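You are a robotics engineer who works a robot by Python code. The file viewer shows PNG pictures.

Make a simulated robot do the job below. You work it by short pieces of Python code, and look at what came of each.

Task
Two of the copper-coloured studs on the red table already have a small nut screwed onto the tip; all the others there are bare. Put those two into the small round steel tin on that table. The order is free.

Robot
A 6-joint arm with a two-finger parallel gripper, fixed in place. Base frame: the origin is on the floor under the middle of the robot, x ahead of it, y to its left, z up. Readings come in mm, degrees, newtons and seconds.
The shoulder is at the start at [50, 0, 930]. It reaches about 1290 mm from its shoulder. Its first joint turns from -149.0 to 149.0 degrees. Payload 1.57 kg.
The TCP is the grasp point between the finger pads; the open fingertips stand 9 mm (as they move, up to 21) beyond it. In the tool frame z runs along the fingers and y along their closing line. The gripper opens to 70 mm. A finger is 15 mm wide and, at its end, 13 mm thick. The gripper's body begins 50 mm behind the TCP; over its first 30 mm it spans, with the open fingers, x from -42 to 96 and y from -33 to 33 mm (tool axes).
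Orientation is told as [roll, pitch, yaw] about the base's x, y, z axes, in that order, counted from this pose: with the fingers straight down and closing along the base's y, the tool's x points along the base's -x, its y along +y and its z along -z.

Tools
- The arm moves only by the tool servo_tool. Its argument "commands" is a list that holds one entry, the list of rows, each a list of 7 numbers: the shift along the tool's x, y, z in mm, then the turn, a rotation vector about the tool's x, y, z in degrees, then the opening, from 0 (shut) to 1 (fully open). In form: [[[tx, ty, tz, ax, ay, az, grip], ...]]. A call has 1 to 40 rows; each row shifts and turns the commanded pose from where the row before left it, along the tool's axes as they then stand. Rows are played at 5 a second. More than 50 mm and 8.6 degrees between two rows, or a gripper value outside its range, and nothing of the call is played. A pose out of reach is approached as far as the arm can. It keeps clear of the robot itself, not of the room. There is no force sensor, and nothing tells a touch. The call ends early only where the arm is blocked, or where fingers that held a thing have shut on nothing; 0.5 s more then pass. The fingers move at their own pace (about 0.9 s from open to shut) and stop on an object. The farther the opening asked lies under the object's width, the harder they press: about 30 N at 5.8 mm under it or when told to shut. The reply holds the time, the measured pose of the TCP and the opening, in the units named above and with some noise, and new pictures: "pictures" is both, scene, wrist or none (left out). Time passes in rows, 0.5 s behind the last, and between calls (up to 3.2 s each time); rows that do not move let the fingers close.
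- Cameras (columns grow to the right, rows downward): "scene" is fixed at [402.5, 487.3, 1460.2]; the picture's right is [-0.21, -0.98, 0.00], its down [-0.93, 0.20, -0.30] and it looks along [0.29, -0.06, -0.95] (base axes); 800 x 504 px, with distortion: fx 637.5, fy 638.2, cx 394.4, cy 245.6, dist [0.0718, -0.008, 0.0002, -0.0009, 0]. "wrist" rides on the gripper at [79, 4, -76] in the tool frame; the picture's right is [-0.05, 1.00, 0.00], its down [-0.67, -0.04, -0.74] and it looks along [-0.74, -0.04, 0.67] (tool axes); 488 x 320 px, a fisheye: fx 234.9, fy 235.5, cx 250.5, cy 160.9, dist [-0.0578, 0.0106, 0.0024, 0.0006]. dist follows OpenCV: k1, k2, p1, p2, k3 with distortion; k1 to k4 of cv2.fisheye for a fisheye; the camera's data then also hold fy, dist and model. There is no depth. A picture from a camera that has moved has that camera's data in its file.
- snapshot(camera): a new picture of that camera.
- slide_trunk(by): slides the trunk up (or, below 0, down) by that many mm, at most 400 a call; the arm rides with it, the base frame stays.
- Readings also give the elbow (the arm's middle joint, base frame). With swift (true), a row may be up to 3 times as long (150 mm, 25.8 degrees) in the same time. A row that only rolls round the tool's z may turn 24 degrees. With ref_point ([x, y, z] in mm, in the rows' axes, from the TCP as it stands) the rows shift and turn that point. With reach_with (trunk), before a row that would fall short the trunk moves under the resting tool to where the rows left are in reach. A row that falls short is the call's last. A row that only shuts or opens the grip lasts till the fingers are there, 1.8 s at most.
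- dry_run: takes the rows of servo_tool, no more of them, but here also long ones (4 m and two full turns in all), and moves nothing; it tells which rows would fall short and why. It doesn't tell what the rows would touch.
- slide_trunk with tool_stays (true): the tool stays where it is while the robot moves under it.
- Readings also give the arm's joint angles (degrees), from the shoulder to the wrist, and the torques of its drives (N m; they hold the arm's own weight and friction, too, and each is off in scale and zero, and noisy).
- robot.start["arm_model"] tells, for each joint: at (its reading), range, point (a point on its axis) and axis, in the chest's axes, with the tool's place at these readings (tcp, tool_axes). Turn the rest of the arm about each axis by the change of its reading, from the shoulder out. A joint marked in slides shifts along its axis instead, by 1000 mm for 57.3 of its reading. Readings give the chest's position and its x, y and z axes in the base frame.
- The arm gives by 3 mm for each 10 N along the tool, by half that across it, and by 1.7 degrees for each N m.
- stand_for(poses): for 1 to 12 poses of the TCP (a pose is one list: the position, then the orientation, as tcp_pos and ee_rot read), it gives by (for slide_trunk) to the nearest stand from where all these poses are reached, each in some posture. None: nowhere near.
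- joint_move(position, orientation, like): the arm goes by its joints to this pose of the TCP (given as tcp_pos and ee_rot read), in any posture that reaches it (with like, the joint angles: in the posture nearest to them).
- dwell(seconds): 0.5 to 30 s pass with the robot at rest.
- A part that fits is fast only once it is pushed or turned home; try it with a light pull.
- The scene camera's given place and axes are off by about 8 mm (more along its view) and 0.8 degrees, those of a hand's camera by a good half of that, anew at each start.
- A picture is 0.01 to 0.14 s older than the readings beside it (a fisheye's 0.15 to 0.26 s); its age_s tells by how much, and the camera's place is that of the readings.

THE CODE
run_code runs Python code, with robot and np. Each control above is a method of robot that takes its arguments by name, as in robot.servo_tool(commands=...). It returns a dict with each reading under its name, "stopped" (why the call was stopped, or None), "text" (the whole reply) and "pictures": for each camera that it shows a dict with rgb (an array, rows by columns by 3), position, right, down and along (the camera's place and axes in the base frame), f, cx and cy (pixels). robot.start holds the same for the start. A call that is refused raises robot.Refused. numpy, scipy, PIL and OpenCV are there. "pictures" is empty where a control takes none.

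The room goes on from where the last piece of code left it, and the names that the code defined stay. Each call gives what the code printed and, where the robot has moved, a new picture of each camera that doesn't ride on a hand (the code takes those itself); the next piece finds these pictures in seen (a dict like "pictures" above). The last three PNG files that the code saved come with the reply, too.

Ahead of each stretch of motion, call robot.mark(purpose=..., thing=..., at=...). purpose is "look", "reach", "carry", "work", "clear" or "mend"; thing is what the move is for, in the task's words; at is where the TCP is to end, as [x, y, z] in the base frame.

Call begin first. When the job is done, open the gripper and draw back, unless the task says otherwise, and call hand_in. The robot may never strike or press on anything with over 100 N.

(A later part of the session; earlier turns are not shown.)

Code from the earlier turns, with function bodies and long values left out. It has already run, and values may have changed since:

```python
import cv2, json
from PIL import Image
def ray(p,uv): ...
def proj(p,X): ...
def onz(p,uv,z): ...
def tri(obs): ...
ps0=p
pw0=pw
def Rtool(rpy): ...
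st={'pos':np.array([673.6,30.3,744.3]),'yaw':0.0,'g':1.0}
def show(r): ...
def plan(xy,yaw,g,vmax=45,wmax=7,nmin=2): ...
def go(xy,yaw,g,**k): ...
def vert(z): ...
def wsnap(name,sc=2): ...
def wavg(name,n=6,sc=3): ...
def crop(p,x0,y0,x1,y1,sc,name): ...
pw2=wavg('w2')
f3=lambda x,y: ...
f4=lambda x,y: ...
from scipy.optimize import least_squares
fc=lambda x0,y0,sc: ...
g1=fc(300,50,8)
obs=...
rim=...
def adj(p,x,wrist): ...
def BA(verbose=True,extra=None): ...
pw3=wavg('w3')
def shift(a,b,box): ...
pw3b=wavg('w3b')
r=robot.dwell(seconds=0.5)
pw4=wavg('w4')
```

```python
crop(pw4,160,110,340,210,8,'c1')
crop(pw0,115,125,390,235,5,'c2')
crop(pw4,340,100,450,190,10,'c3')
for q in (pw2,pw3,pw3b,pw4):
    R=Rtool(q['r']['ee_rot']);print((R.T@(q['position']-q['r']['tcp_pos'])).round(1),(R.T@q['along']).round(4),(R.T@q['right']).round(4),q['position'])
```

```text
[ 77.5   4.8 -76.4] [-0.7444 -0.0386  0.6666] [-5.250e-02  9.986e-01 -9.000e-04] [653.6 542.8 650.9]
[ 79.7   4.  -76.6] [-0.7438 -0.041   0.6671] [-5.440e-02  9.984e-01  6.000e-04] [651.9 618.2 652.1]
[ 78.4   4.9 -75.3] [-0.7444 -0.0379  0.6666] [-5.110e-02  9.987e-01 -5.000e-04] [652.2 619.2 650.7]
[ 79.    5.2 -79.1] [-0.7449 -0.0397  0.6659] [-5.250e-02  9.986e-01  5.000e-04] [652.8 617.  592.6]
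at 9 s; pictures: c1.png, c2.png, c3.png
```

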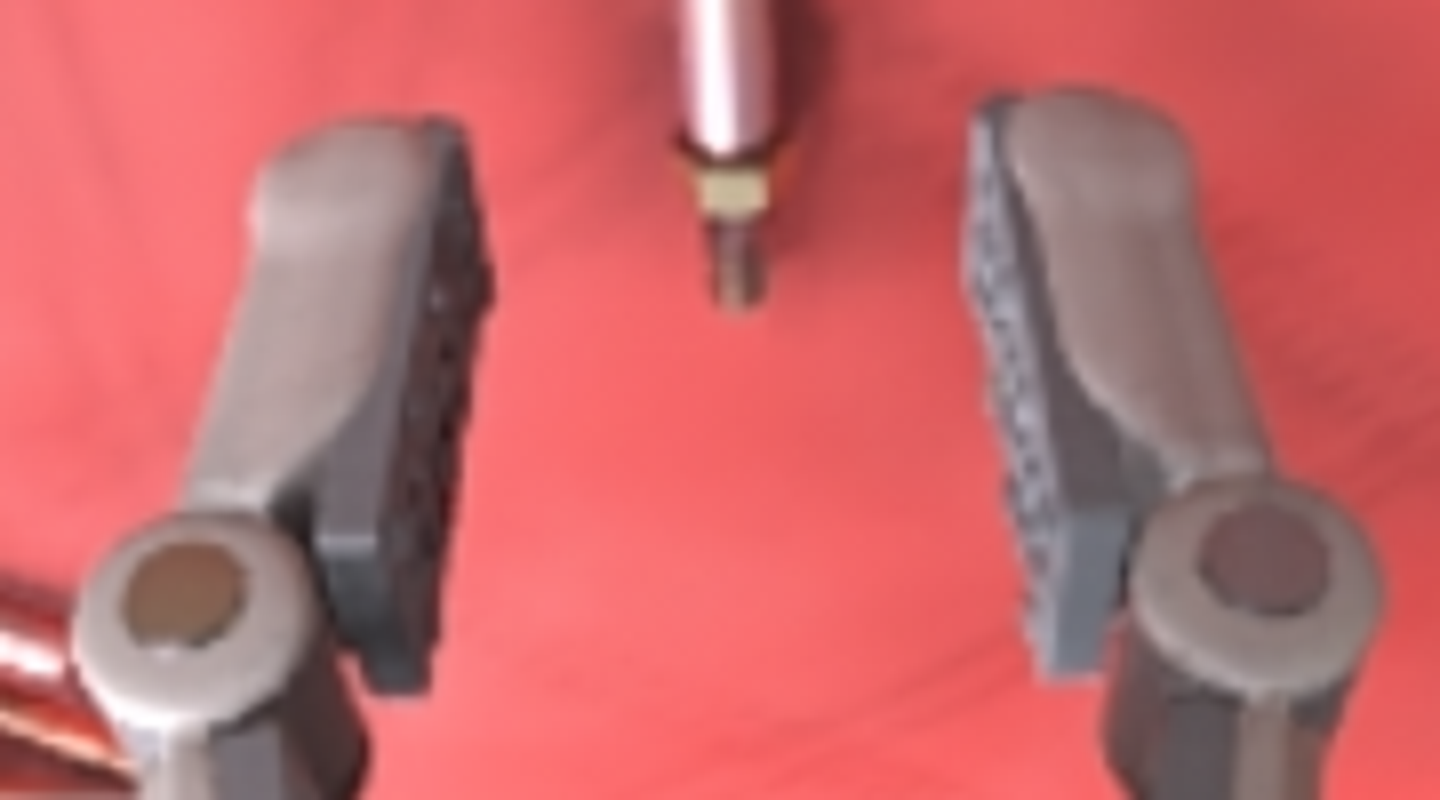

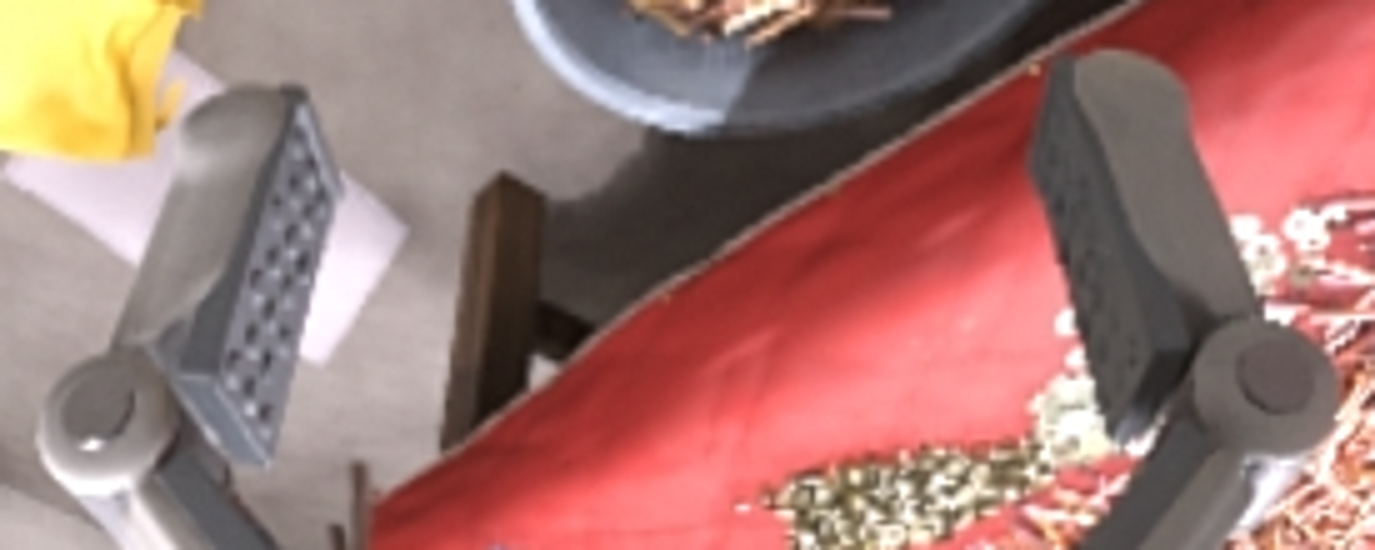

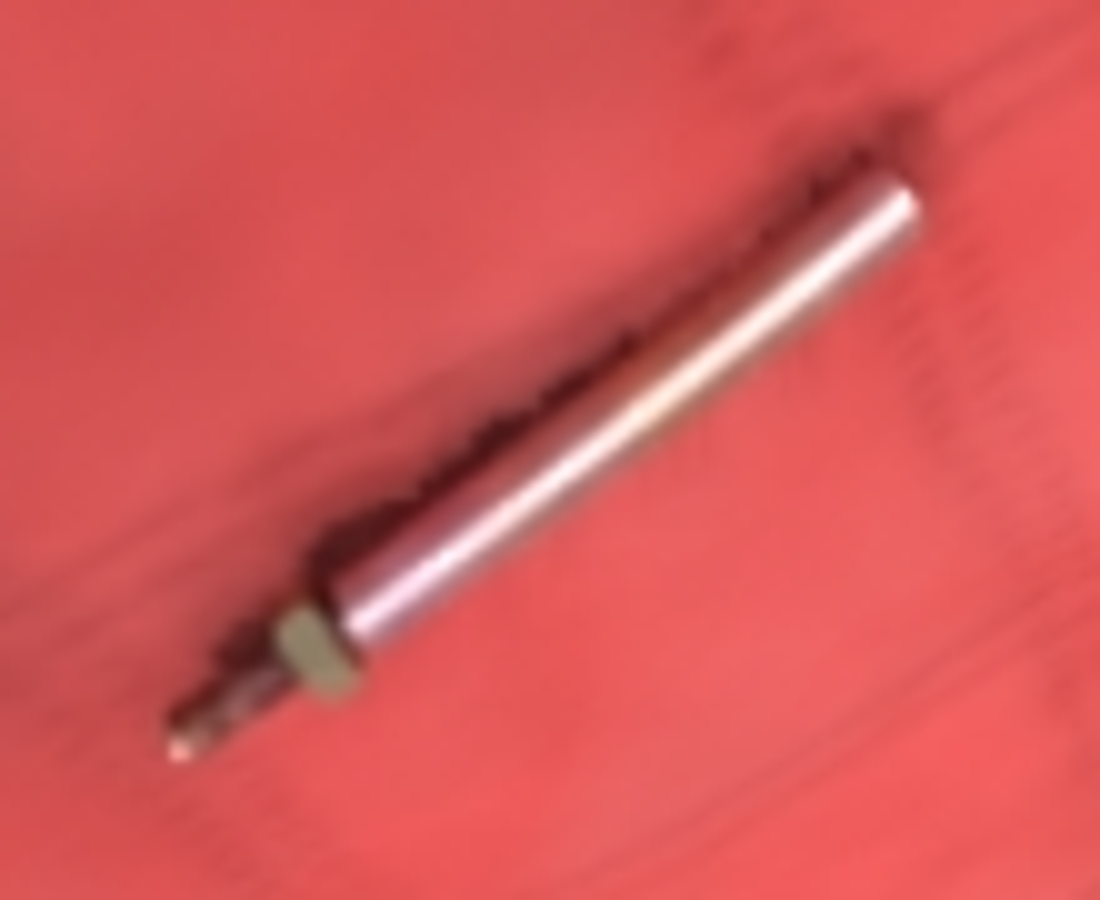

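```python
al=np.array([-0.7444,-0.039,0.6666]);al/=np.linalg.norm(al);rt=np.array([-0.0526,0.9986,0.]);rt-=al*(rt@al);rt/=np.linalg.norm(rt)
ct={k:pw4[k] for k in('f','fy','cx','cy','dist','model')};ct.update(position=np.array([78.8,4.4,-76.3]),along=al,right=rt,down=np.cross(al,rt))
def camat(pos,rpy,c=None):
    c=c or ct;R=Rtool(rpy);q=dict(c)
    for k in('along','right','down'):q[k]=R@c[k]
    q['position']=np.array(pos)+R@c['position'];return q
cams={'s':ps0,'w0':camat([674,30.6,744.5],[0,0,0.05]),'w2':camat([716.1,586.3,574.5],[-0.3,0,39.85]),'w3':camat([711.8,670.2,574.5],[-0.25,0,45.2]),'w4':camat([711.8,670.2,514.5],[-0.22,0,45.2])}
a1=fc(200,0,8);a2=fc(330,70,10);a3=fc(30,30,8);b1=fc(190,35,8);c3=fc(340,100,10)
obs['Atip'].update(w3=a1(413,830),w4=b1(498,906));obs['Anut'].update(w2=g1(135,636),w3=a1(408,725),w4=b1(493,793));obs['Aend'].update(w3=a1(378,101),w4=f3(740,96))
obs['Btip'].update(w3=a2(120,630),w4=c3(180,748));obs['Bnut'].update(w3=a2(230,537),w4=c3(316,650));obs['Bend'].update(w3=a2(712,138),w4=c3(908,195))
obs['p1'].pop('w3',None);obs['p3']['w3']=f3(534,453)
obs['box1']={'w3':f3(1441,646)}
obs.pop('box1')
rim['w3']=[a3(*v) for v in[(60,420),(90,275),(190,175),(310,143),(450,183),(600,295),(710,480),(753,670),(715,820),(620,900),(520,915),(370,880),(220,780),(100,600)]]
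rim['w4']=[f3(*v) for v in[(50,270),(120,293),(200,360),(265,450),(289,525),(240,577),(150,548),(60,480)]]
k1=fc(160,110,8);k2=fc(115,125,5)
F=[(31,[k1(463,122),k1(977,100),k1(496,290),k1(963,272),k1(381,542),k1(1066,516),k1(428,695),k1(1042,678)]),(69.7,[k2(305,88),k2(1052,57),k2(346,187),k2(1027,160),k2(217,376),k2(1158,347),k2(270,466),k2(1117,445)])]
def fres(xc,y):
    c=adj(ct,xc,1);w,z31,z70,L,dw=y;r=[[(w-14.5)/1,(z70-9)/.5,(z31-19.5)/1.5,dw/.7]]
    for (o,P),z in zip(F,(z31,z70)):
        o=o+dw
        Q=[[sx*w/2,sy*o/2,zz] for zz in(z,z-L) for sx in(1,-1) for sy in(-1,1)]
        r.append(((proj(c,Q)-P)/.7).ravel())
    return np.concatenate(r)
s=least_squares(lambda x:np.r_[fres(x[:6],x[6:]),x[:3]/3,x[3:6]/.4],np.r_[np.zeros(6),15,19,9,30,0]);print(s.cost,s.x.round(2))
covf=np.linalg.inv(s.jac.T@s.jac);print(np.sqrt(np.diag(covf)).round(2));print(adj(ct,s.x[:6],1)['position'])
xf=s.x[:6];Lf=np.linalg.cholesky(np.linalg.inv(covf[:6,:6])).T
ex=lambda x,C,X:Lf@(x[6:12]-xf)
xb,C,X,tin=BA(extra=ex)
for k in 'AB':
    d=X[k+'tip']-X[k+'end'];print(k,(X[k+'tip']+X[k+'end'])/2,np.linalg.norm(d),np.degrees(np.arctan2(d[1],d[0])))
for n in obs:
    if 'w4' in obs[n]:print(n,tri([(adj(cams[c],xb[6:12],1),obs[n][c]) for c in('w3','w4')]))
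```

```text
38.99227313759325 [-0.72 -2.72  5.32  1.28  0.24  0.13 13.94 19.76  8.82 33.03  1.37]
[0.54 0.75 0.85 0.33 0.28 0.14 0.25 0.52 0.47 0.36 0.38]
[ 76.68730879   3.56970438 -70.72676943]
cost 32.97476927307052 scene [ 3.46 -2.55  0.86 -0.1   1.05  0.08] wrist [-0.26 -4.66  5.56  0.24  0.    0.18] [0.31 0.55 0.86 0.2  0.16 0.1 ]
tin [822.4 553.9 496.8  55.1] [1.3 0.8 1.2 0.4]
Atip [748.1 703.5 454.4] [1.3 1.2 2. ] {'s': [-0.0, -0.3], 'w2': [-0.0, 0.2], 'w3': [0.0, 0.1], 'w4': [0.1, -0.4]}
Aend [683.4 640.1 453.3] [0.8 0.7 2.2] {'s': [-0.7, 0.8], 'w2': [0.6, 0.2], 'w3': [-0.1, -0.1], 'w4': [-0.6, -0.1]}
Anut [737.2 692.9 455.1] [1.3 1.2 2.1] {'s': [-0.4, -0.4], 'w2': [-0.1, -0.2], 'w3': [0.1, 0.3], 'w4': [-0.0, -0.5]}
Btip [705.8 802.2 454.4] [1.1 1.9 1.9] {'s': [-0.2, 0.3], 'w2': [0.0, -0.1], 'w3': [-0.1, -0.1], 'w4': [-0.1, 0.1]}
Bend [615.  794.4 453.4] [0.9 1.9 1.9] {'s': [0.3, 0.2], 'w2': [-0.2, 0.2], 'w3': [0.1, -0.2], 'w4': [0.0, 0.3]}
Bnut [688.7 801.1 453.6] [1.  2.  1.9] {'s': [0.3, 0.4], 'w2': [-0.2, 0.2], 'w3': [0.1, 0.1], 'w4': [-0.0, 0.1]}
p1 [936.6 769.  452.9] [3.1 2.  2.8] {'s': [0.2, -0.4], 'w2': [0.6, -0.1]}
p2 [876.8 709.6 455.7] [2.4 1.6 2.6] {'s': [0.0, -0.1], 'w2': [0.1, -0.0]}
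p3 [856.9 682.5 452.1] [2.3 1.3 2.4] {'s': [0.1, 0.0], 'w2': [-0.1, 0.1], 'w3': [0.2, -0.0]}
p4 [859.8 497.5 451.3] [2.  1.6 2.7] {'s': [-0.0, 0.1], 'w0': [-0.1, 0.1]}
p5 [1034.   343.   452.9] [3.8 2.6 3.1] {'s': [-0.3, 0.5], 'w0': [-1.7, -0.0], 'w2': [-0.2, 0.4]}
A [715.71283689 671.79176054 453.82013143] 90.54991123264024 44.39618367165103
B [660.37058467 798.32732122 453.88903104] 91.16776801211509 4.885386586855437
Atip (array([746.22845336, 702.13657948, 457.71105112]), [np.float64(0.2460367467066056), np.float64(0.24603674670659423)])
Aend (array([682.55588288, 640.10680488, 457.38457183]), [np.float64(0.344728409335866), np.float64(0.344728409335872)])
Anut (array([734.89590077, 691.17226949, 459.52012832]), [np.float64(0.28938907754012055), np.float64(0.289389077540015)])
Btip (array([705.23048229, 801.151596  , 455.76474201]), [np.float64(0.2322445039106182), np.float64(0.2322445039106689)])
Bend (array([615.24010788, 793.57128873, 454.47957157]), [np.float64(0.24937841034397468), np.float64(0.2493784103441187)])
Bnut (array([688.20113317, 798.82412146, 455.88079189]), [np.float64(0.18606915549865827), np.float64(0.18606915549839592)])
at 9 s; pictures: none, as the robot has not moved
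```

```python
def fres(xc,y):
    c=adj(ct,xc,1);w,z31,z70,L,dw,w2,dw2=y;r=[[(w-14.5)/2,(z70-9)/.5,(z31-19.5)/1.5,dw/.7,(w2-15)/1,dw2/.7]]
    for (o,P),z in zip(F,(z31,z70)):
        Q=[[sx*ww/2,sy*(o+dd)/2,zz] for zz,ww,dd in((z,w,dw),(z-L,w2,dw2)) for sx in(1,-1) for sy in(-1,1)]
        r.append(((proj(c,Q)-P)/.7).ravel())
    return np.concatenate(r)
s=least_squares(lambda x:np.r_[fres(x[:6],x[6:]),x[:3]/3,x[3:6]/.4],np.r_[np.zeros(6),15,19,9,30,0,15,0]);print(s.cost,s.x.round(2),s.fun.round(1))
covf=np.linalg.inv(s.jac.T@s.jac);print(np.sqrt(np.diag(covf)).round(2));print(adj(ct,s.x[:6],1)['position'])
xf=s.x[:6];Lf=np.linalg.cholesky(np.linalg.inv(covf[:6,:6])).T
xb,C,X,tin=BA(extra=ex)
cw=adj(ct,xb[6:12],1);print('cam',cw['position'])
for k in 'AB':
    d=X[k+'tip']-X[k+'end'];print(k,(X[k+'tip']+X[k+'end'])/2,np.linalg.norm(d),np.degrees(np.arctan2(d[1],d[0])))
from scipy.ndimage import gaussian_filter
def ortho(c,rgb,cx,cy,z,half,res=.5):
    g=np.arange(-half,half,res);XX,YY=np.meshgrid(cx+g,cy-g)
    uv=proj(c,np.c_[XX.ravel(),YY.ravel(),np.full(XX.size,z)]).reshape(len(g),len(g),2).astype(np.float32)
    return cv2.remap(rgb.astype(np.float32),uv[...,0],uv[...,1],cv2.INTER_CUBIC)
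c3_,c4_=adj(cams['w3'],xb[6:12],1),adj(cams['w4'],xb[6:12],1)
for px in((300,95),(370,45),(400,70),(160,55),(200,75),(140,50),(450,130),(340,65)):
    P=onz(c4_,px,450);sc=[];zs=np.arange(438,464,.5)
    for z in zs:
        a=ortho(c3_,pw3b['rgb'],P[0],P[1],z,18).mean(2);b=ortho(c4_,pw4['rgb'],P[0],P[1],z,18).mean(2)
        a=(gaussian_filter(a,1.5)-gaussian_filter(a,6))[8:-8,8:-8];b=(gaussian_filter(b,1.7)-gaussian_filter(b,6))[8:-8,8:-8]
        sc.append(np.corrcoef(a.ravel(),b.ravel())[0,1])
    print(px,P.round(),zs[np.argmax(sc)],round(max(sc),2))
o=np.hstack([ortho(c3_,pw3b['rgb'],714,671,454,60,.2),ortho(c4_,pw4['rgb'],714,671,454,60,.2)])
Image.fromarray(o.clip(0,255).astype(np.uint8)).save('o.png')
```

```text
15.765185906470535 [-0.63 -4.67  6.21  0.38  0.2   0.16 14.12 19.54  8.78 32.13 -0.34 14.03
  2.09] [-0.2 -0.4  0.  -0.5 -1.   3.   0.9 -0.2 -0.3 -0.2  0.5 -0.4  0.8 -0.6
  0.5 -0.1 -0.2  0.2  1.   0.9 -0.1  0.3  0.3 -0.2  0.4 -0.1 -0.7  0.3
  0.7  0.5 -1.4  0.4 -0.5  0.1  0.2 -0.1 -1.7 -1.3 -0.2 -1.6  2.1  0.9
  0.5  0.4]
[0.55 0.79 0.78 0.36 0.29 0.14 0.34 0.51 0.47 0.35 0.38 0.34 0.37]
[ 77.31878045   3.6928822  -68.67918766]
cost 30.780276504309768 scene [ 3.5  -2.43  0.64 -0.09  1.04  0.08] wrist [-0.25 -4.96  6.12  0.19  0.    0.18] [0.3  0.52 0.79 0.18 0.15 0.09]
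tin [822.8 554.1 496.2  55.2] [1.2 0.8 1.1 0.4]
Atip [748.4 703.8 453.8] [1.3 1.2 1.9] {'s': [-0.0, -0.3], 'w2': [-0.0, 0.2], 'w3': [0.0, 0.1], 'w4': [0.1, -0.4]}
Aend [683.7 640.4 452.6] [0.8 0.7 2.1] {'s': [-0.7, 0.8], 'w2': [0.6, 0.2], 'w3': [-0.1, -0.1], 'w4': [-0.6, -0.1]}
Anut [737.5 693.2 454.5] [1.3 1.2 2.1] {'s': [-0.4, -0.4], 'w2': [-0.1, -0.2], 'w3': [0.1, 0.3], 'w4': [-0.0, -0.5]}
Btip [706.1 802.6 453.8] [1.  1.9 1.9] {'s': [-0.2, 0.3], 'w2': [0.0, -0.1], 'w3': [-0.1, -0.1], 'w4': [-0.2, 0.1]}
Bend [615.2 794.8 452.8] [0.8 1.9 1.9] {'s': [0.4, 0.2], 'w2': [-0.2, 0.2], 'w3': [0.1, -0.2], 'w4': [0.0, 0.4]}
Bnut [689.  801.5 453. ] [1.  1.9 1.9] {'s': [0.3, 0.4], 'w2': [-0.2, 0.2], 'w3': [0.1, 0.1], 'w4': [-0.0, 0.1]}
p1 [937.  769.3 452.5] [3.1 2.  2.8] {'s': [0.2, -0.4], 'w2': [0.6, -0.1]}
p2 [877.3 709.9 455.2] [2.4 1.6 2.6] {'s': [0.0, -0.1], 'w2': [0.1, -0.0]}
p3 [857.3 682.8 451.6] [2.3 1.2 2.3] {'s': [0.1, -0.0], 'w2': [-0.1, 0.1], 'w3': [0.2, -0.0]}
p4 [860.3 497.6 450.7] [2.  1.6 2.7] {'s': [-0.0, 0.1], 'w0': [-0.1, 0.1]}
p5 [1034.7  343.1  452.4] [3.7 2.6 3.1] {'s': [-0.3, 0.5], 'w0': [-1.8, -0.0], 'w2': [-0.2, 0.4]}
cam [ 77.55452949   4.08137481 -68.52448124]
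A [716.05332107 672.07584828 453.2138774 ] 90.63882989922502 44.401863538580336
B [660.6608399  798.71338596 453.28525456] 91.24424388608341 4.900955857161433
(300, 95) [693. 698. 450.] 449.0 0.94
(370, 45) [632. 700. 450.] 452.0 0.58
(400, 70) [622. 731. 450.] 448.5 0.96
(160, 55) [729. 609. 450.] 444.0 0.96
(200, 75) [725. 639. 450.] 446.0 0.94
(140, 50) [733. 596. 450.] 443.5 0.95
(450, 130) [594. 835. 450.] 447.5 0.79
(340, 65) [658. 698. 450.] 451.0 0.74
at 9 s; pictures: o.png
```

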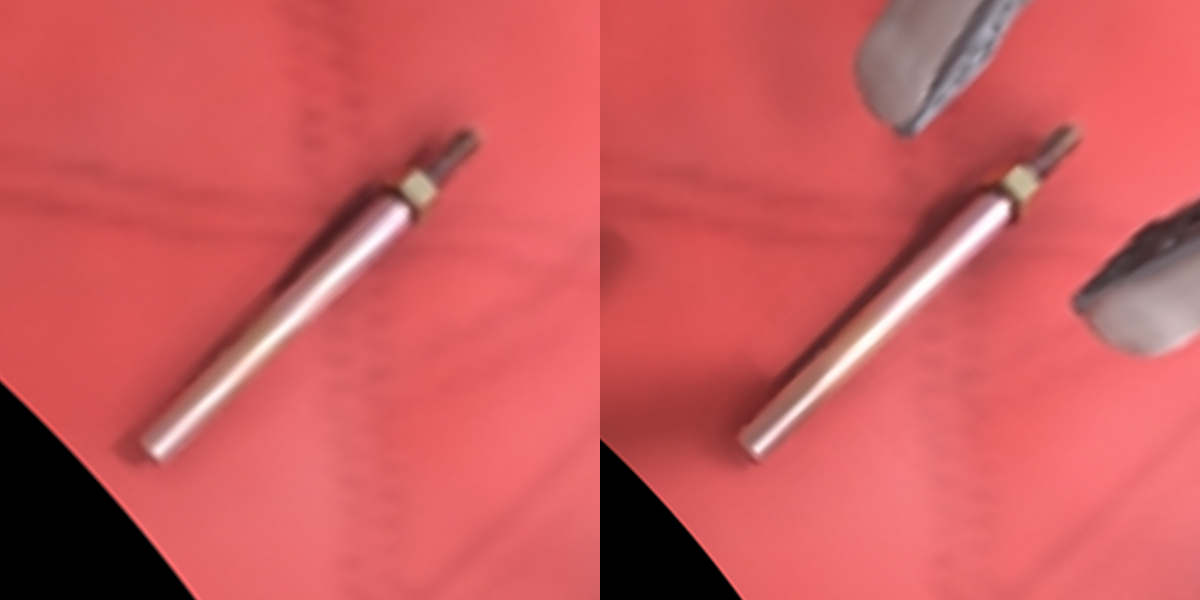

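```python
st['pos'][2]=514.5
robot.mark(purpose='reach',thing='stud with a nut (the one nearer the tin)',at=[712,670,470])
vert(470)
pw5=wavg('w5');crop(pw5,160,50,340,210,6,'c1')
c5=camat([711.8,670.2,470],[-.2,0,45.2],cw)
for n in X:
    if n[0] in 'AB':print(n,(proj(c5,X[n])*3+1.5).round(1))
```

```text
{'stopped': None, 'clock': 10.1, 'tcp_pos': [712.3, 669.7, 469.7], 'ee_rot': [-0.2, 0.0, 45.2], 'gripper_width': 31.0, 'joint angles': [-45.4, 0.0, 13.2, 13.2, -0.2, -90.0, 0.2], 'joint torques': [0.0, -0.06, -0.31, -0.24, -0.1, -0.03, 0.03], 'chest position': [0.6, -0.2, 655.7]}
pos spread [1.13686838e-13 1.13686838e-13 0.00000000e+00] [1.11022302e-16 0.00000000e+00 0.00000000e+00]
Atip [754.8 587.1]
Aend [727.6 181.6]
Anut [752.1 547.7]
Btip [1109.   643.6]
Bend [1365.4  469.6]
Bnut [1157.2  613.8]
at 10 s; pictures: scene, w5.png, c1.png
```

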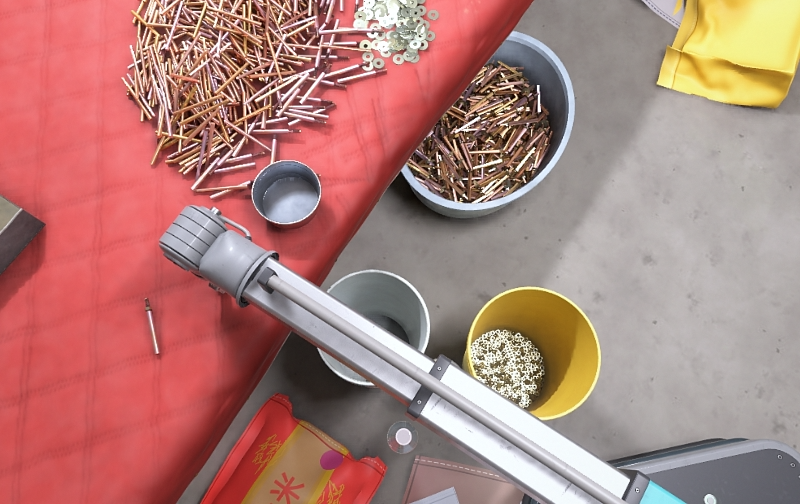

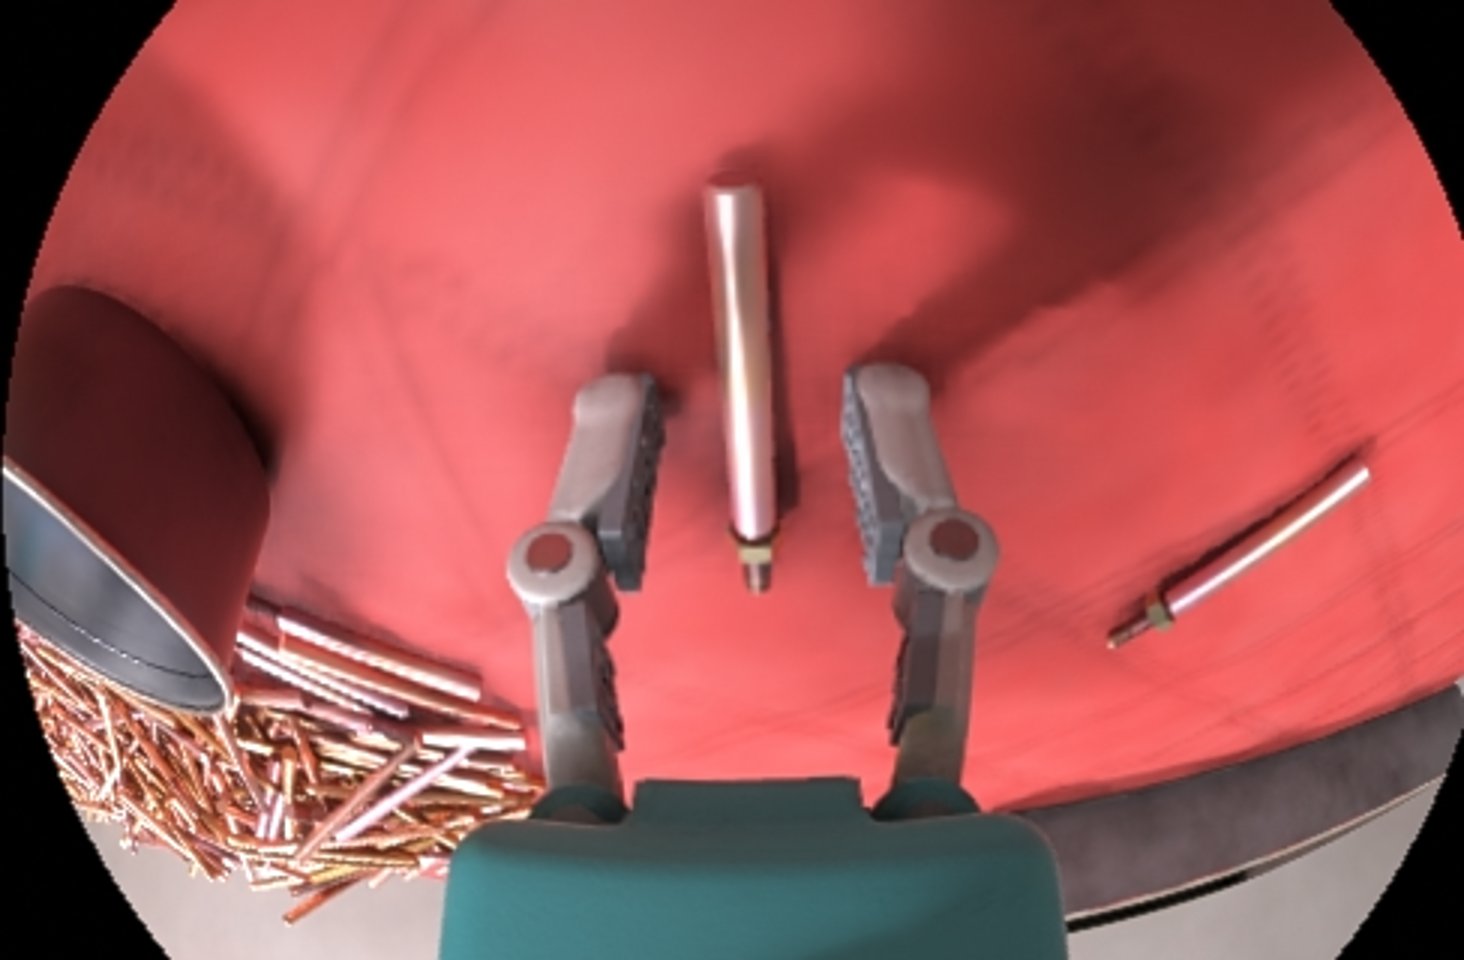

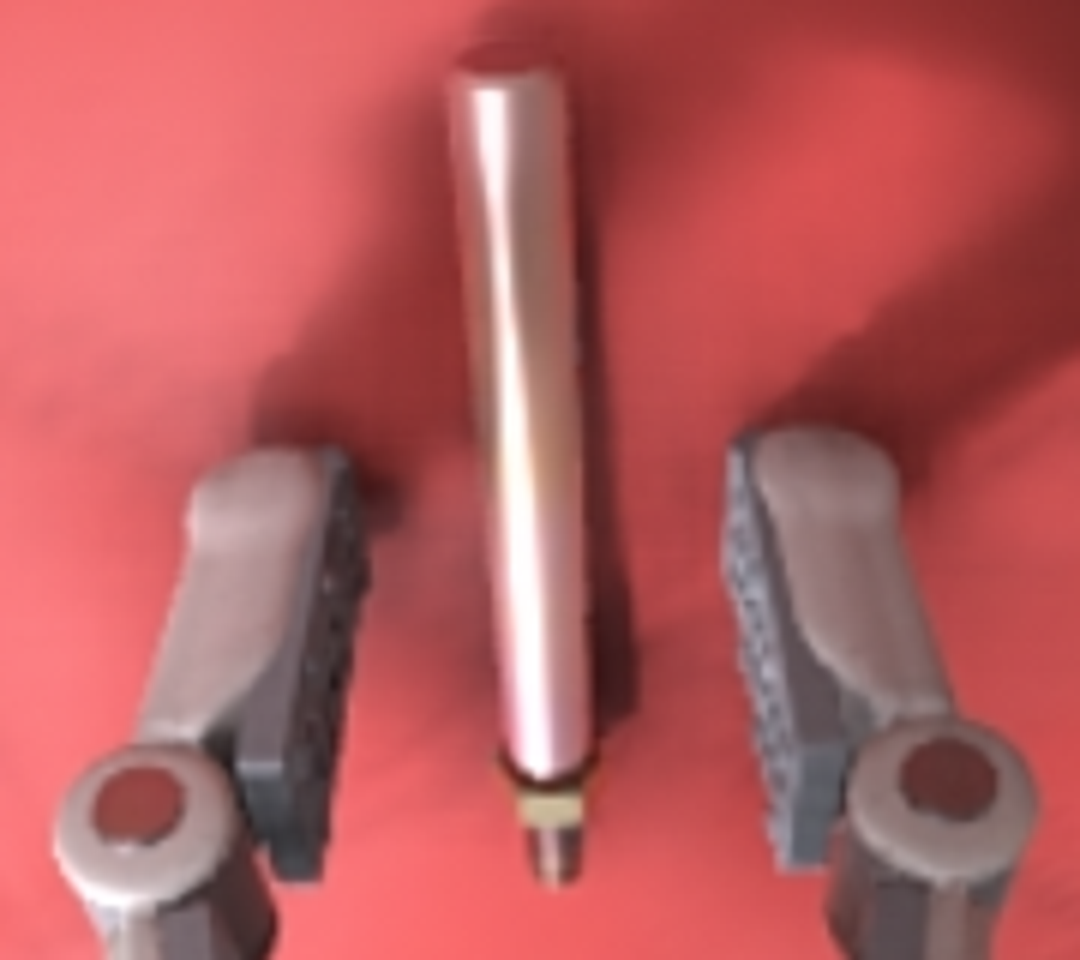

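```python
def grip(g):
    r=robot.servo_tool(commands=[[[0,0,0,0,0,0,g]]]);show(r);st['g']=g;st['r']=r;return r
r=grip(0)
pw6=wavg('w6',sc=2)
if r['gripper_width']>3:
    robot.mark(purpose='carry',thing='stud with a nut, to the steel tin',at=[820,552,474])
    vert(540)
    pw7=wavg('w7')
```

```text
{'stopped': None, 'clock': 11.1, 'tcp_pos': [711.8, 670.8, 470.3], 'ee_rot': [0.0, 0.1, 45.2], 'gripper_width': 8.0, 'joint angles': [-45.4, 0.0, 13.2, 13.2, -0.1, -90.0, 0.2], 'joint torques': [0.9, -0.04, 0.06, 0.15, -0.28, 0.02, 0.02], 'chest position': [0.4, -0.4, 655.9]}
pos spread [0.00000000e+00 1.13686838e-13 0.00000000e+00] [0.00000000e+00 1.11022302e-16 0.00000000e+00]
{'stopped': None, 'clock': 12.3, 'tcp_pos': [713.0, 669.8, 540.0], 'ee_rot': [-0.1, 0.1, 45.2], 'gripper_width': 8.0, 'joint angles': [-45.4, 0.0, 13.2, 13.2, -0.2, -90.0, 0.2], 'joint torques': [0.08, -0.03, -0.48, -0.39, -0.01, -0.01, 0.02], 'chest position': [0.6, 0.1, 727.6]}
pos spread [0.00000000e+00 1.13686838e-13 0.00000000e+00] [0. 0. 0.]
at 12 s; pictures: scene, w6.png, w7.png
```

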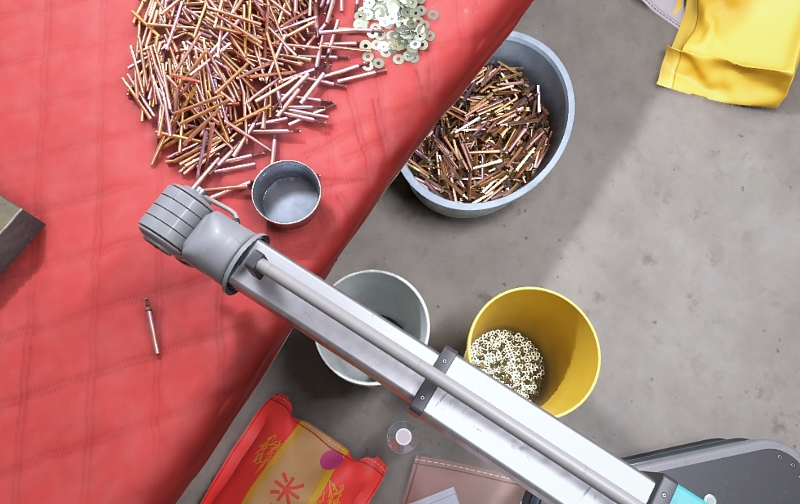

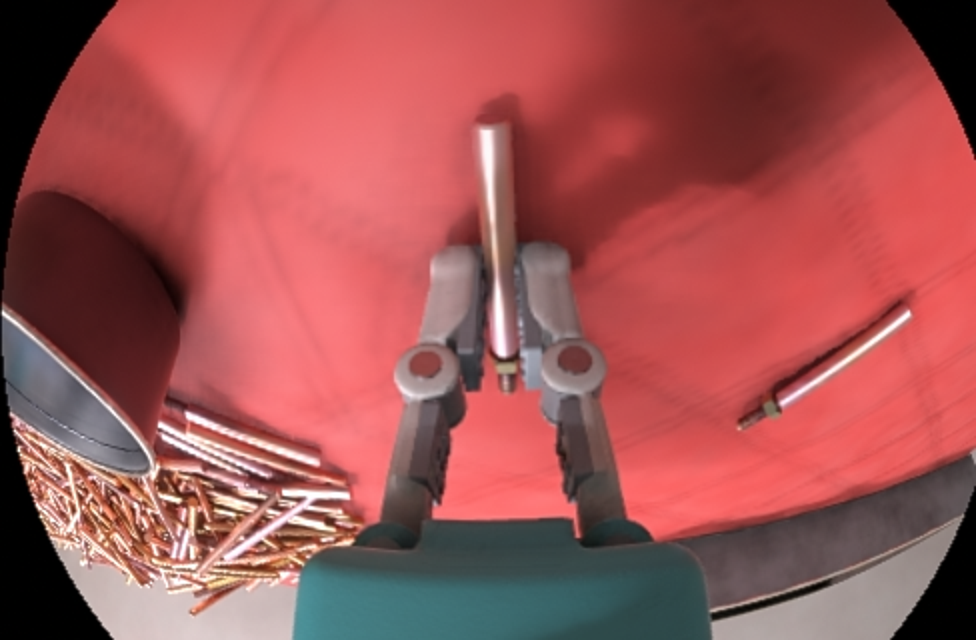

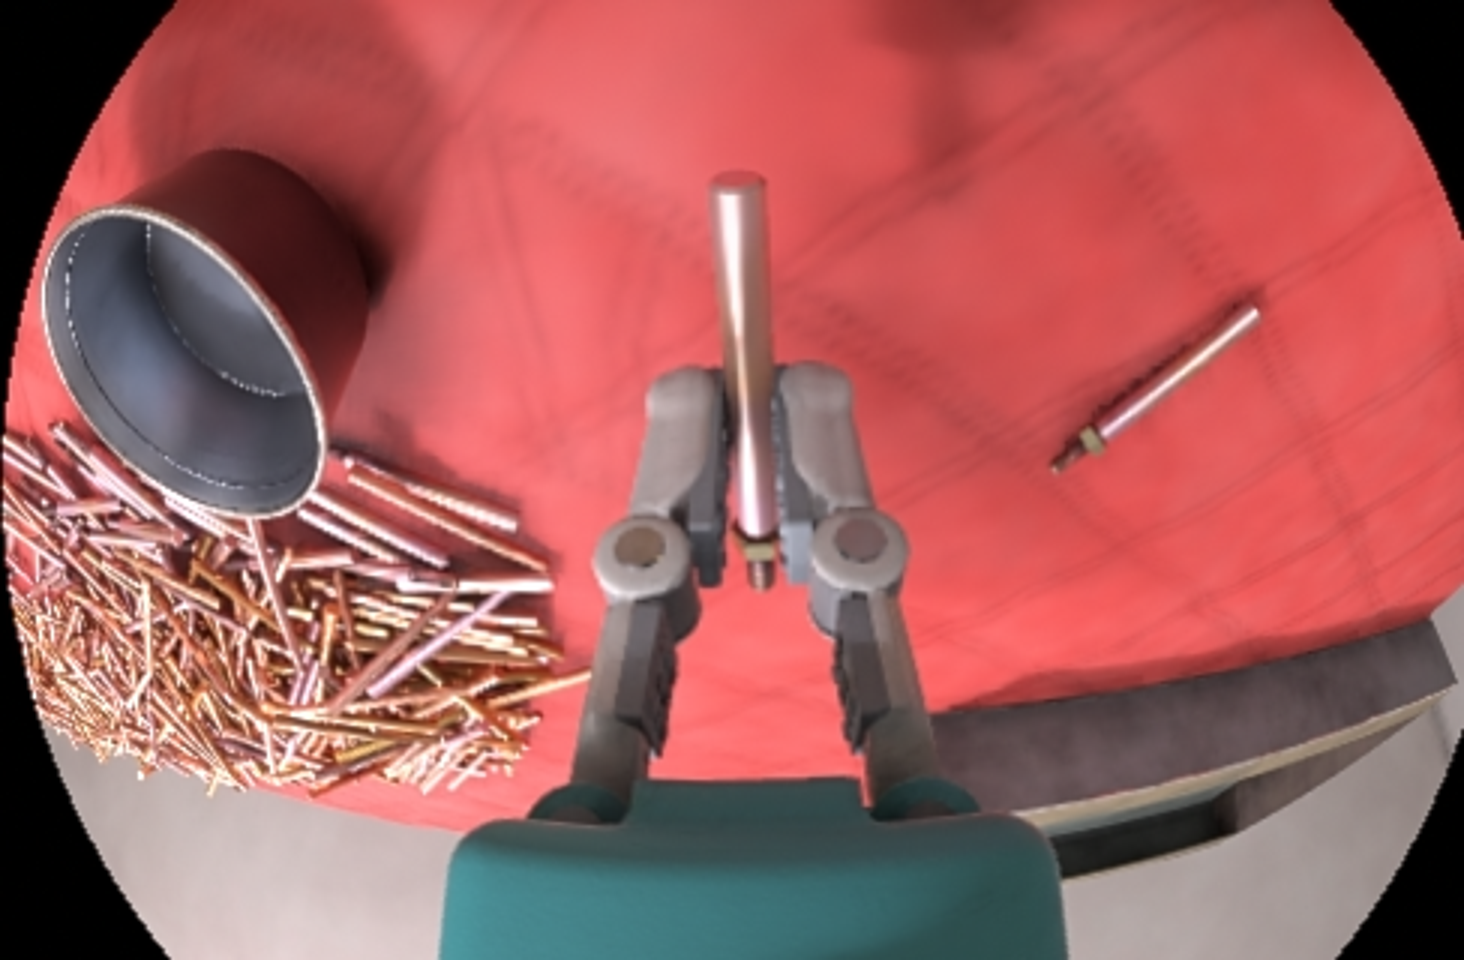

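```python
bot={'w3':[a3(*v) for v in[(340,165),(316,230),(308,300),(345,460),(410,548),(485,603),(560,635),(610,646),(680,642),(730,627)]],'s':[f4(614,272),f4(640,218),f4(690,193),f4(740,188),f4(800,215)]}
def rb(t):return np.concatenate([np.linalg.norm(onz(C[c],P,t[0])[:,:2]-tin[:2],axis=1)-t[1] for c,P in bot.items()])
sb=least_squares(rb,[450,52]);print('floor z, r',sb.x,sb.fun.round(1))
outb=[a3(*v) for v in[(460,50),(540,35),(620,55),(720,120),(800,220)]]
print([ (z,np.linalg.norm(onz(C['w3'],outb,z)[:,:2]-tin[:2],axis=1).round(1)) for z in(444,448,452)])
yaw=40.;u=np.array([np.cos(np.radians(yaw)),np.sin(np.radians(yaw))]);v=np.array([-u[1],u[0]])
T1=tin[:2]-4.3*u-7*v;print(T1)
if sb.x[1]>49:
    robot.mark(purpose='carry',thing='stud with a nut, to the steel tin',at=[float(T1[0]),float(T1[1]),474])
    go(T1,yaw,0,vmax=35)
    r=robot.dwell(seconds=0.5);st['r']=r
    pw8=wavg('w8')
    c8=camat([*T1,540],[0,0,yaw-.2],cw)
    def overlay(p,c,name):
        im=cv2.resize(p['rgb'],None,fx=3,fy=3,interpolation=cv2.INTER_CUBIC);a=np.linspace(0,2*np.pi,48)
        for z,r_ in((tin[2],tin[3]),sb.x):
            for q in proj(c,np.c_[tin[0]+r_*np.cos(a),tin[1]+r_*np.sin(a),np.full(48,z)]):cv2.circle(im,tuple(int(round(k*3+1)) for k in q),2,(0,255,0),-1)
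        Image.fromarray(im).save(name+'.png')
    overlay(pw8,c8,'w8')
```

```text
floor z, r [447.97593521  47.02814655] [-0.3 -0.5 -0.6  0.2  0.1 -0.4 -0.2  0.4  0.6  1.  -0.4  1.6 -0.4 -0.4
 -0.8]
[(444, array([47.5, 46.9, 45.5, 44.1, 44. ])), (448, array([48.1, 48.4, 47.6, 46.8, 46.7])), (452, array([48.9, 50. , 49.8, 49.5, 49.4]))]
[824.02403303 545.99497402]
at 12 s; pictures: none, as the robot has not moved
```

```python
T1=tin[:2]-4.0*u-3*v;print(T1)
robot.mark(purpose='carry',thing='stud with a nut, to the steel tin',at=[float(T1[0]),float(T1[1]),478])
go(T1,yaw,0,vmax=35)
r=robot.dwell(seconds=0.5);st['r']=r;show(r)
pw8=wavg('w8')
c8=camat([*T1,540],[0,0,yaw-.2],cw)
def overlay(p,c,name):
    im=cv2.resize(p['rgb'],None,fx=3,fy=3,interpolation=cv2.INTER_CUBIC);a=np.linspace(0,2*np.pi,48)
    for z,r_ in((tin[2],tin[3]),sb.x):
        for q in proj(c,np.c_[tin[0]+r_*np.cos(a),tin[1]+r_*np.sin(a),np.full(48,z)]):cv2.circle(im,tuple(int(round(k*3+1)) for k in q),2,(0,255,0),-1)
    Image.fromarray(im).save(name+'.png')
overlay(pw8,c8,'w8o')
```

```text
[821.68269593 549.25198807]
{'stopped': None, 'clock': 14.4, 'tcp_pos': [820.7, 549.1, 540.6], 'ee_rot': [0.0, -0.1, 40.0], 'gripper_width': 8.0, 'joint angles': [-35.4, 0.0, 13.3, 13.3, 0.1, -89.9, -4.7], 'joint torques': [0.17, -0.03, -0.18, -0.1, -0.04, 0.03, 0.0], 'chest position': [0.6, 0.0, 727.5]}
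{'stopped': None, 'clock': 14.9, 'tcp_pos': [820.7, 549.2, 540.6], 'ee_rot': [-0.1, -0.1, 40.0], 'gripper_width': 8.0, 'joint angles': [-35.4, 0.0, 13.3, 13.3, 0.1, -89.9, -4.7], 'joint torques': [-0.39, -0.04, 0.17, -0.31, 0.01, 0.01, 0.02], 'chest position': [0.6, 0.1, 727.5]}
pos spread [0. 0. 0.] [0. 0. 0.]
at 15 s; pictures: scene, w8.png, w8o.png
```

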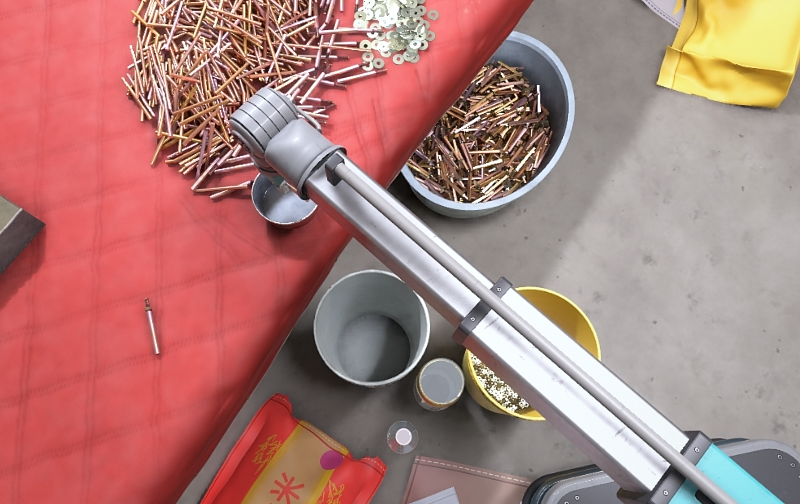

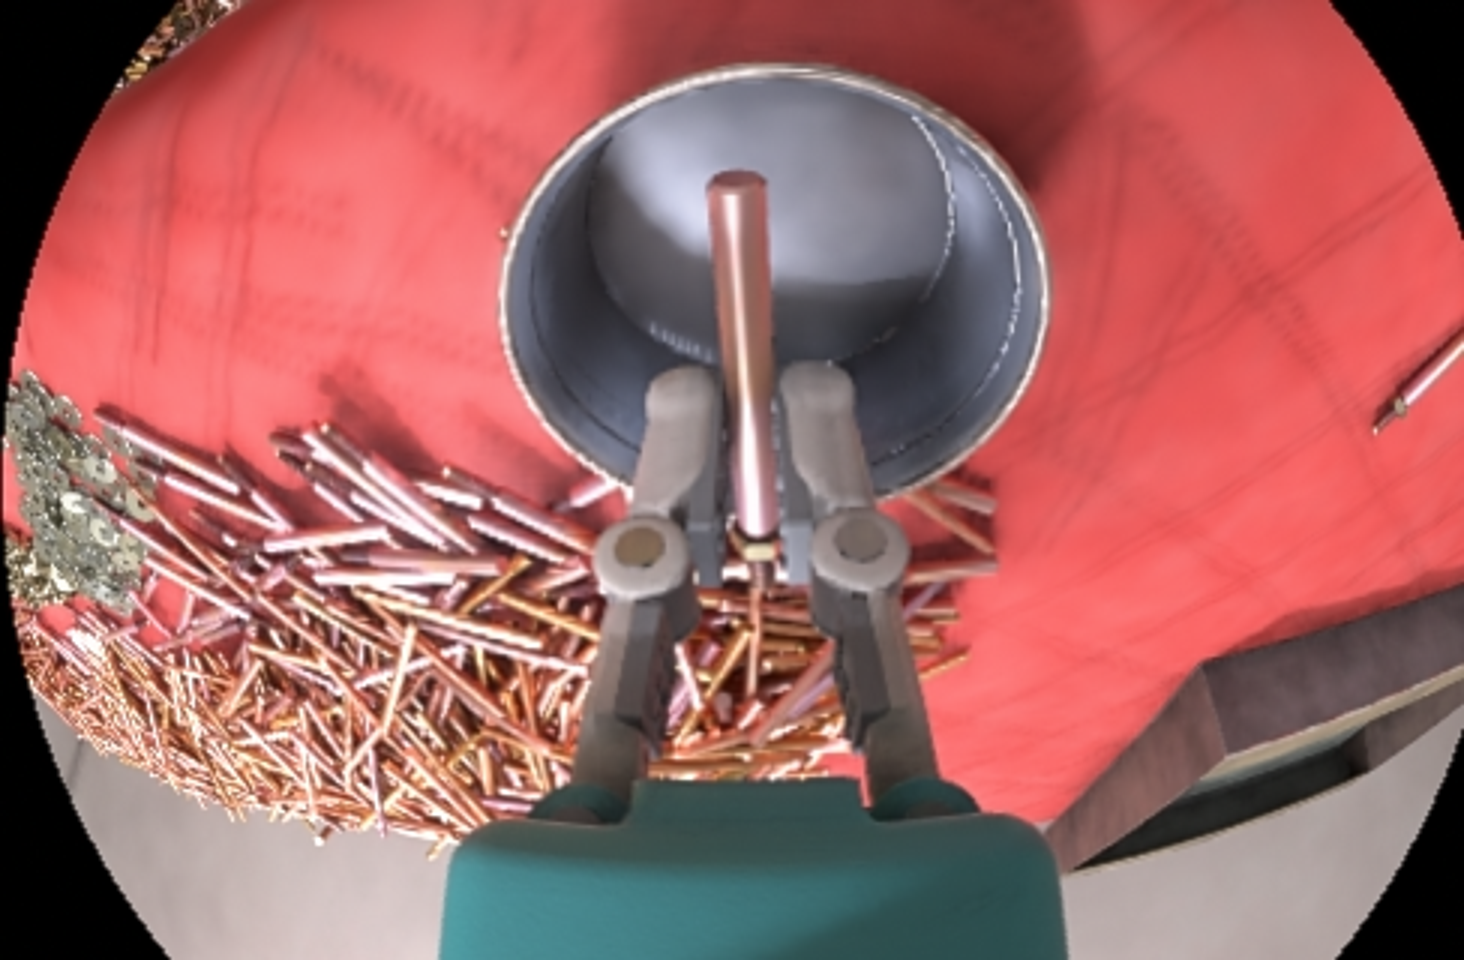

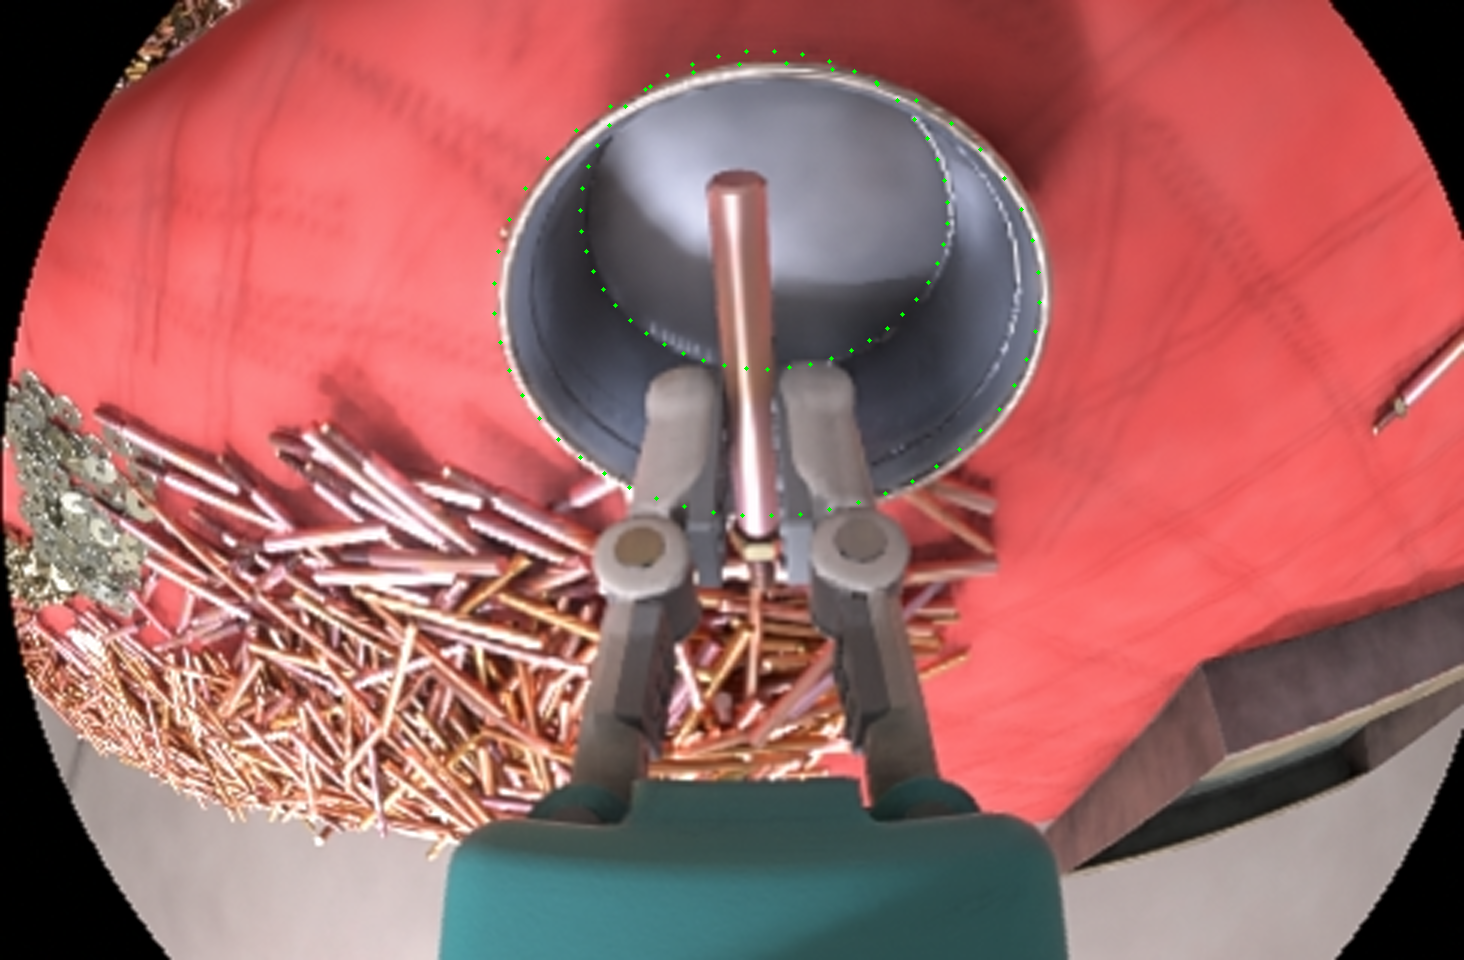

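```python
vert(475)
pw9=wavg('w9',sc=2)
robot.mark(purpose='clear',thing='stud with a nut, in the steel tin',at=[float(T1[0]),float(T1[1]),535])
grip(0.42)
vert(535)
pw10=wavg('w10');overlay(pw10,camat([*T1,535],[0,0,yaw-.2],cw),'w10')
```

```text
{'stopped': None, 'clock': 16.1, 'tcp_pos': [818.8, 548.8, 476.6], 'ee_rot': [0.1, -0.2, 40.0], 'gripper_width': 7.9, 'joint angles': [-35.5, 0.0, 13.3, 13.3, 0.1, -89.8, -4.5], 'joint torques': [2.43, -0.03, -0.14, -0.07, -0.41, 0.04, -0.01], 'chest position': [-0.2, 0.2, 660.8]}
pos spread [0.00000000e+00 5.68434189e-14 1.13686838e-13] [0.00000000e+00 5.55111512e-17 1.11022302e-16]
{'stopped': None, 'clock': 16.9, 'tcp_pos': [821.4, 549.4, 475.6], 'ee_rot': [-0.2, 0.2, 40.0], 'gripper_width': 29.0, 'joint angles': [-35.5, 0.0, 13.4, 13.4, -0.2, -90.1, -4.5], 'joint torques': [-0.45, -0.03, 0.09, 0.23, -0.03, -0.03, 0.02], 'chest position': [0.3, 0.4, 660.7]}
{'stopped': None, 'clock': 18.2, 'tcp_pos': [820.9, 548.9, 535.1], 'ee_rot': [-0.2, 0.2, 40.0], 'gripper_width': 29.0, 'joint angles': [-35.5, 0.0, 13.4, 13.4, -0.2, -90.1, -4.5], 'joint torques': [0.46, -0.08, -0.26, -0.17, -0.03, 0.0, 0.02], 'chest position': [0.9, 0.1, 721.0]}
pos spread [0.00000000e+00 5.68434189e-14 0.00000000e+00] [1.11022302e-16 5.55111512e-17 1.11022302e-16]
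at 18 s; pictures: scene, w9.png, w10.png
```

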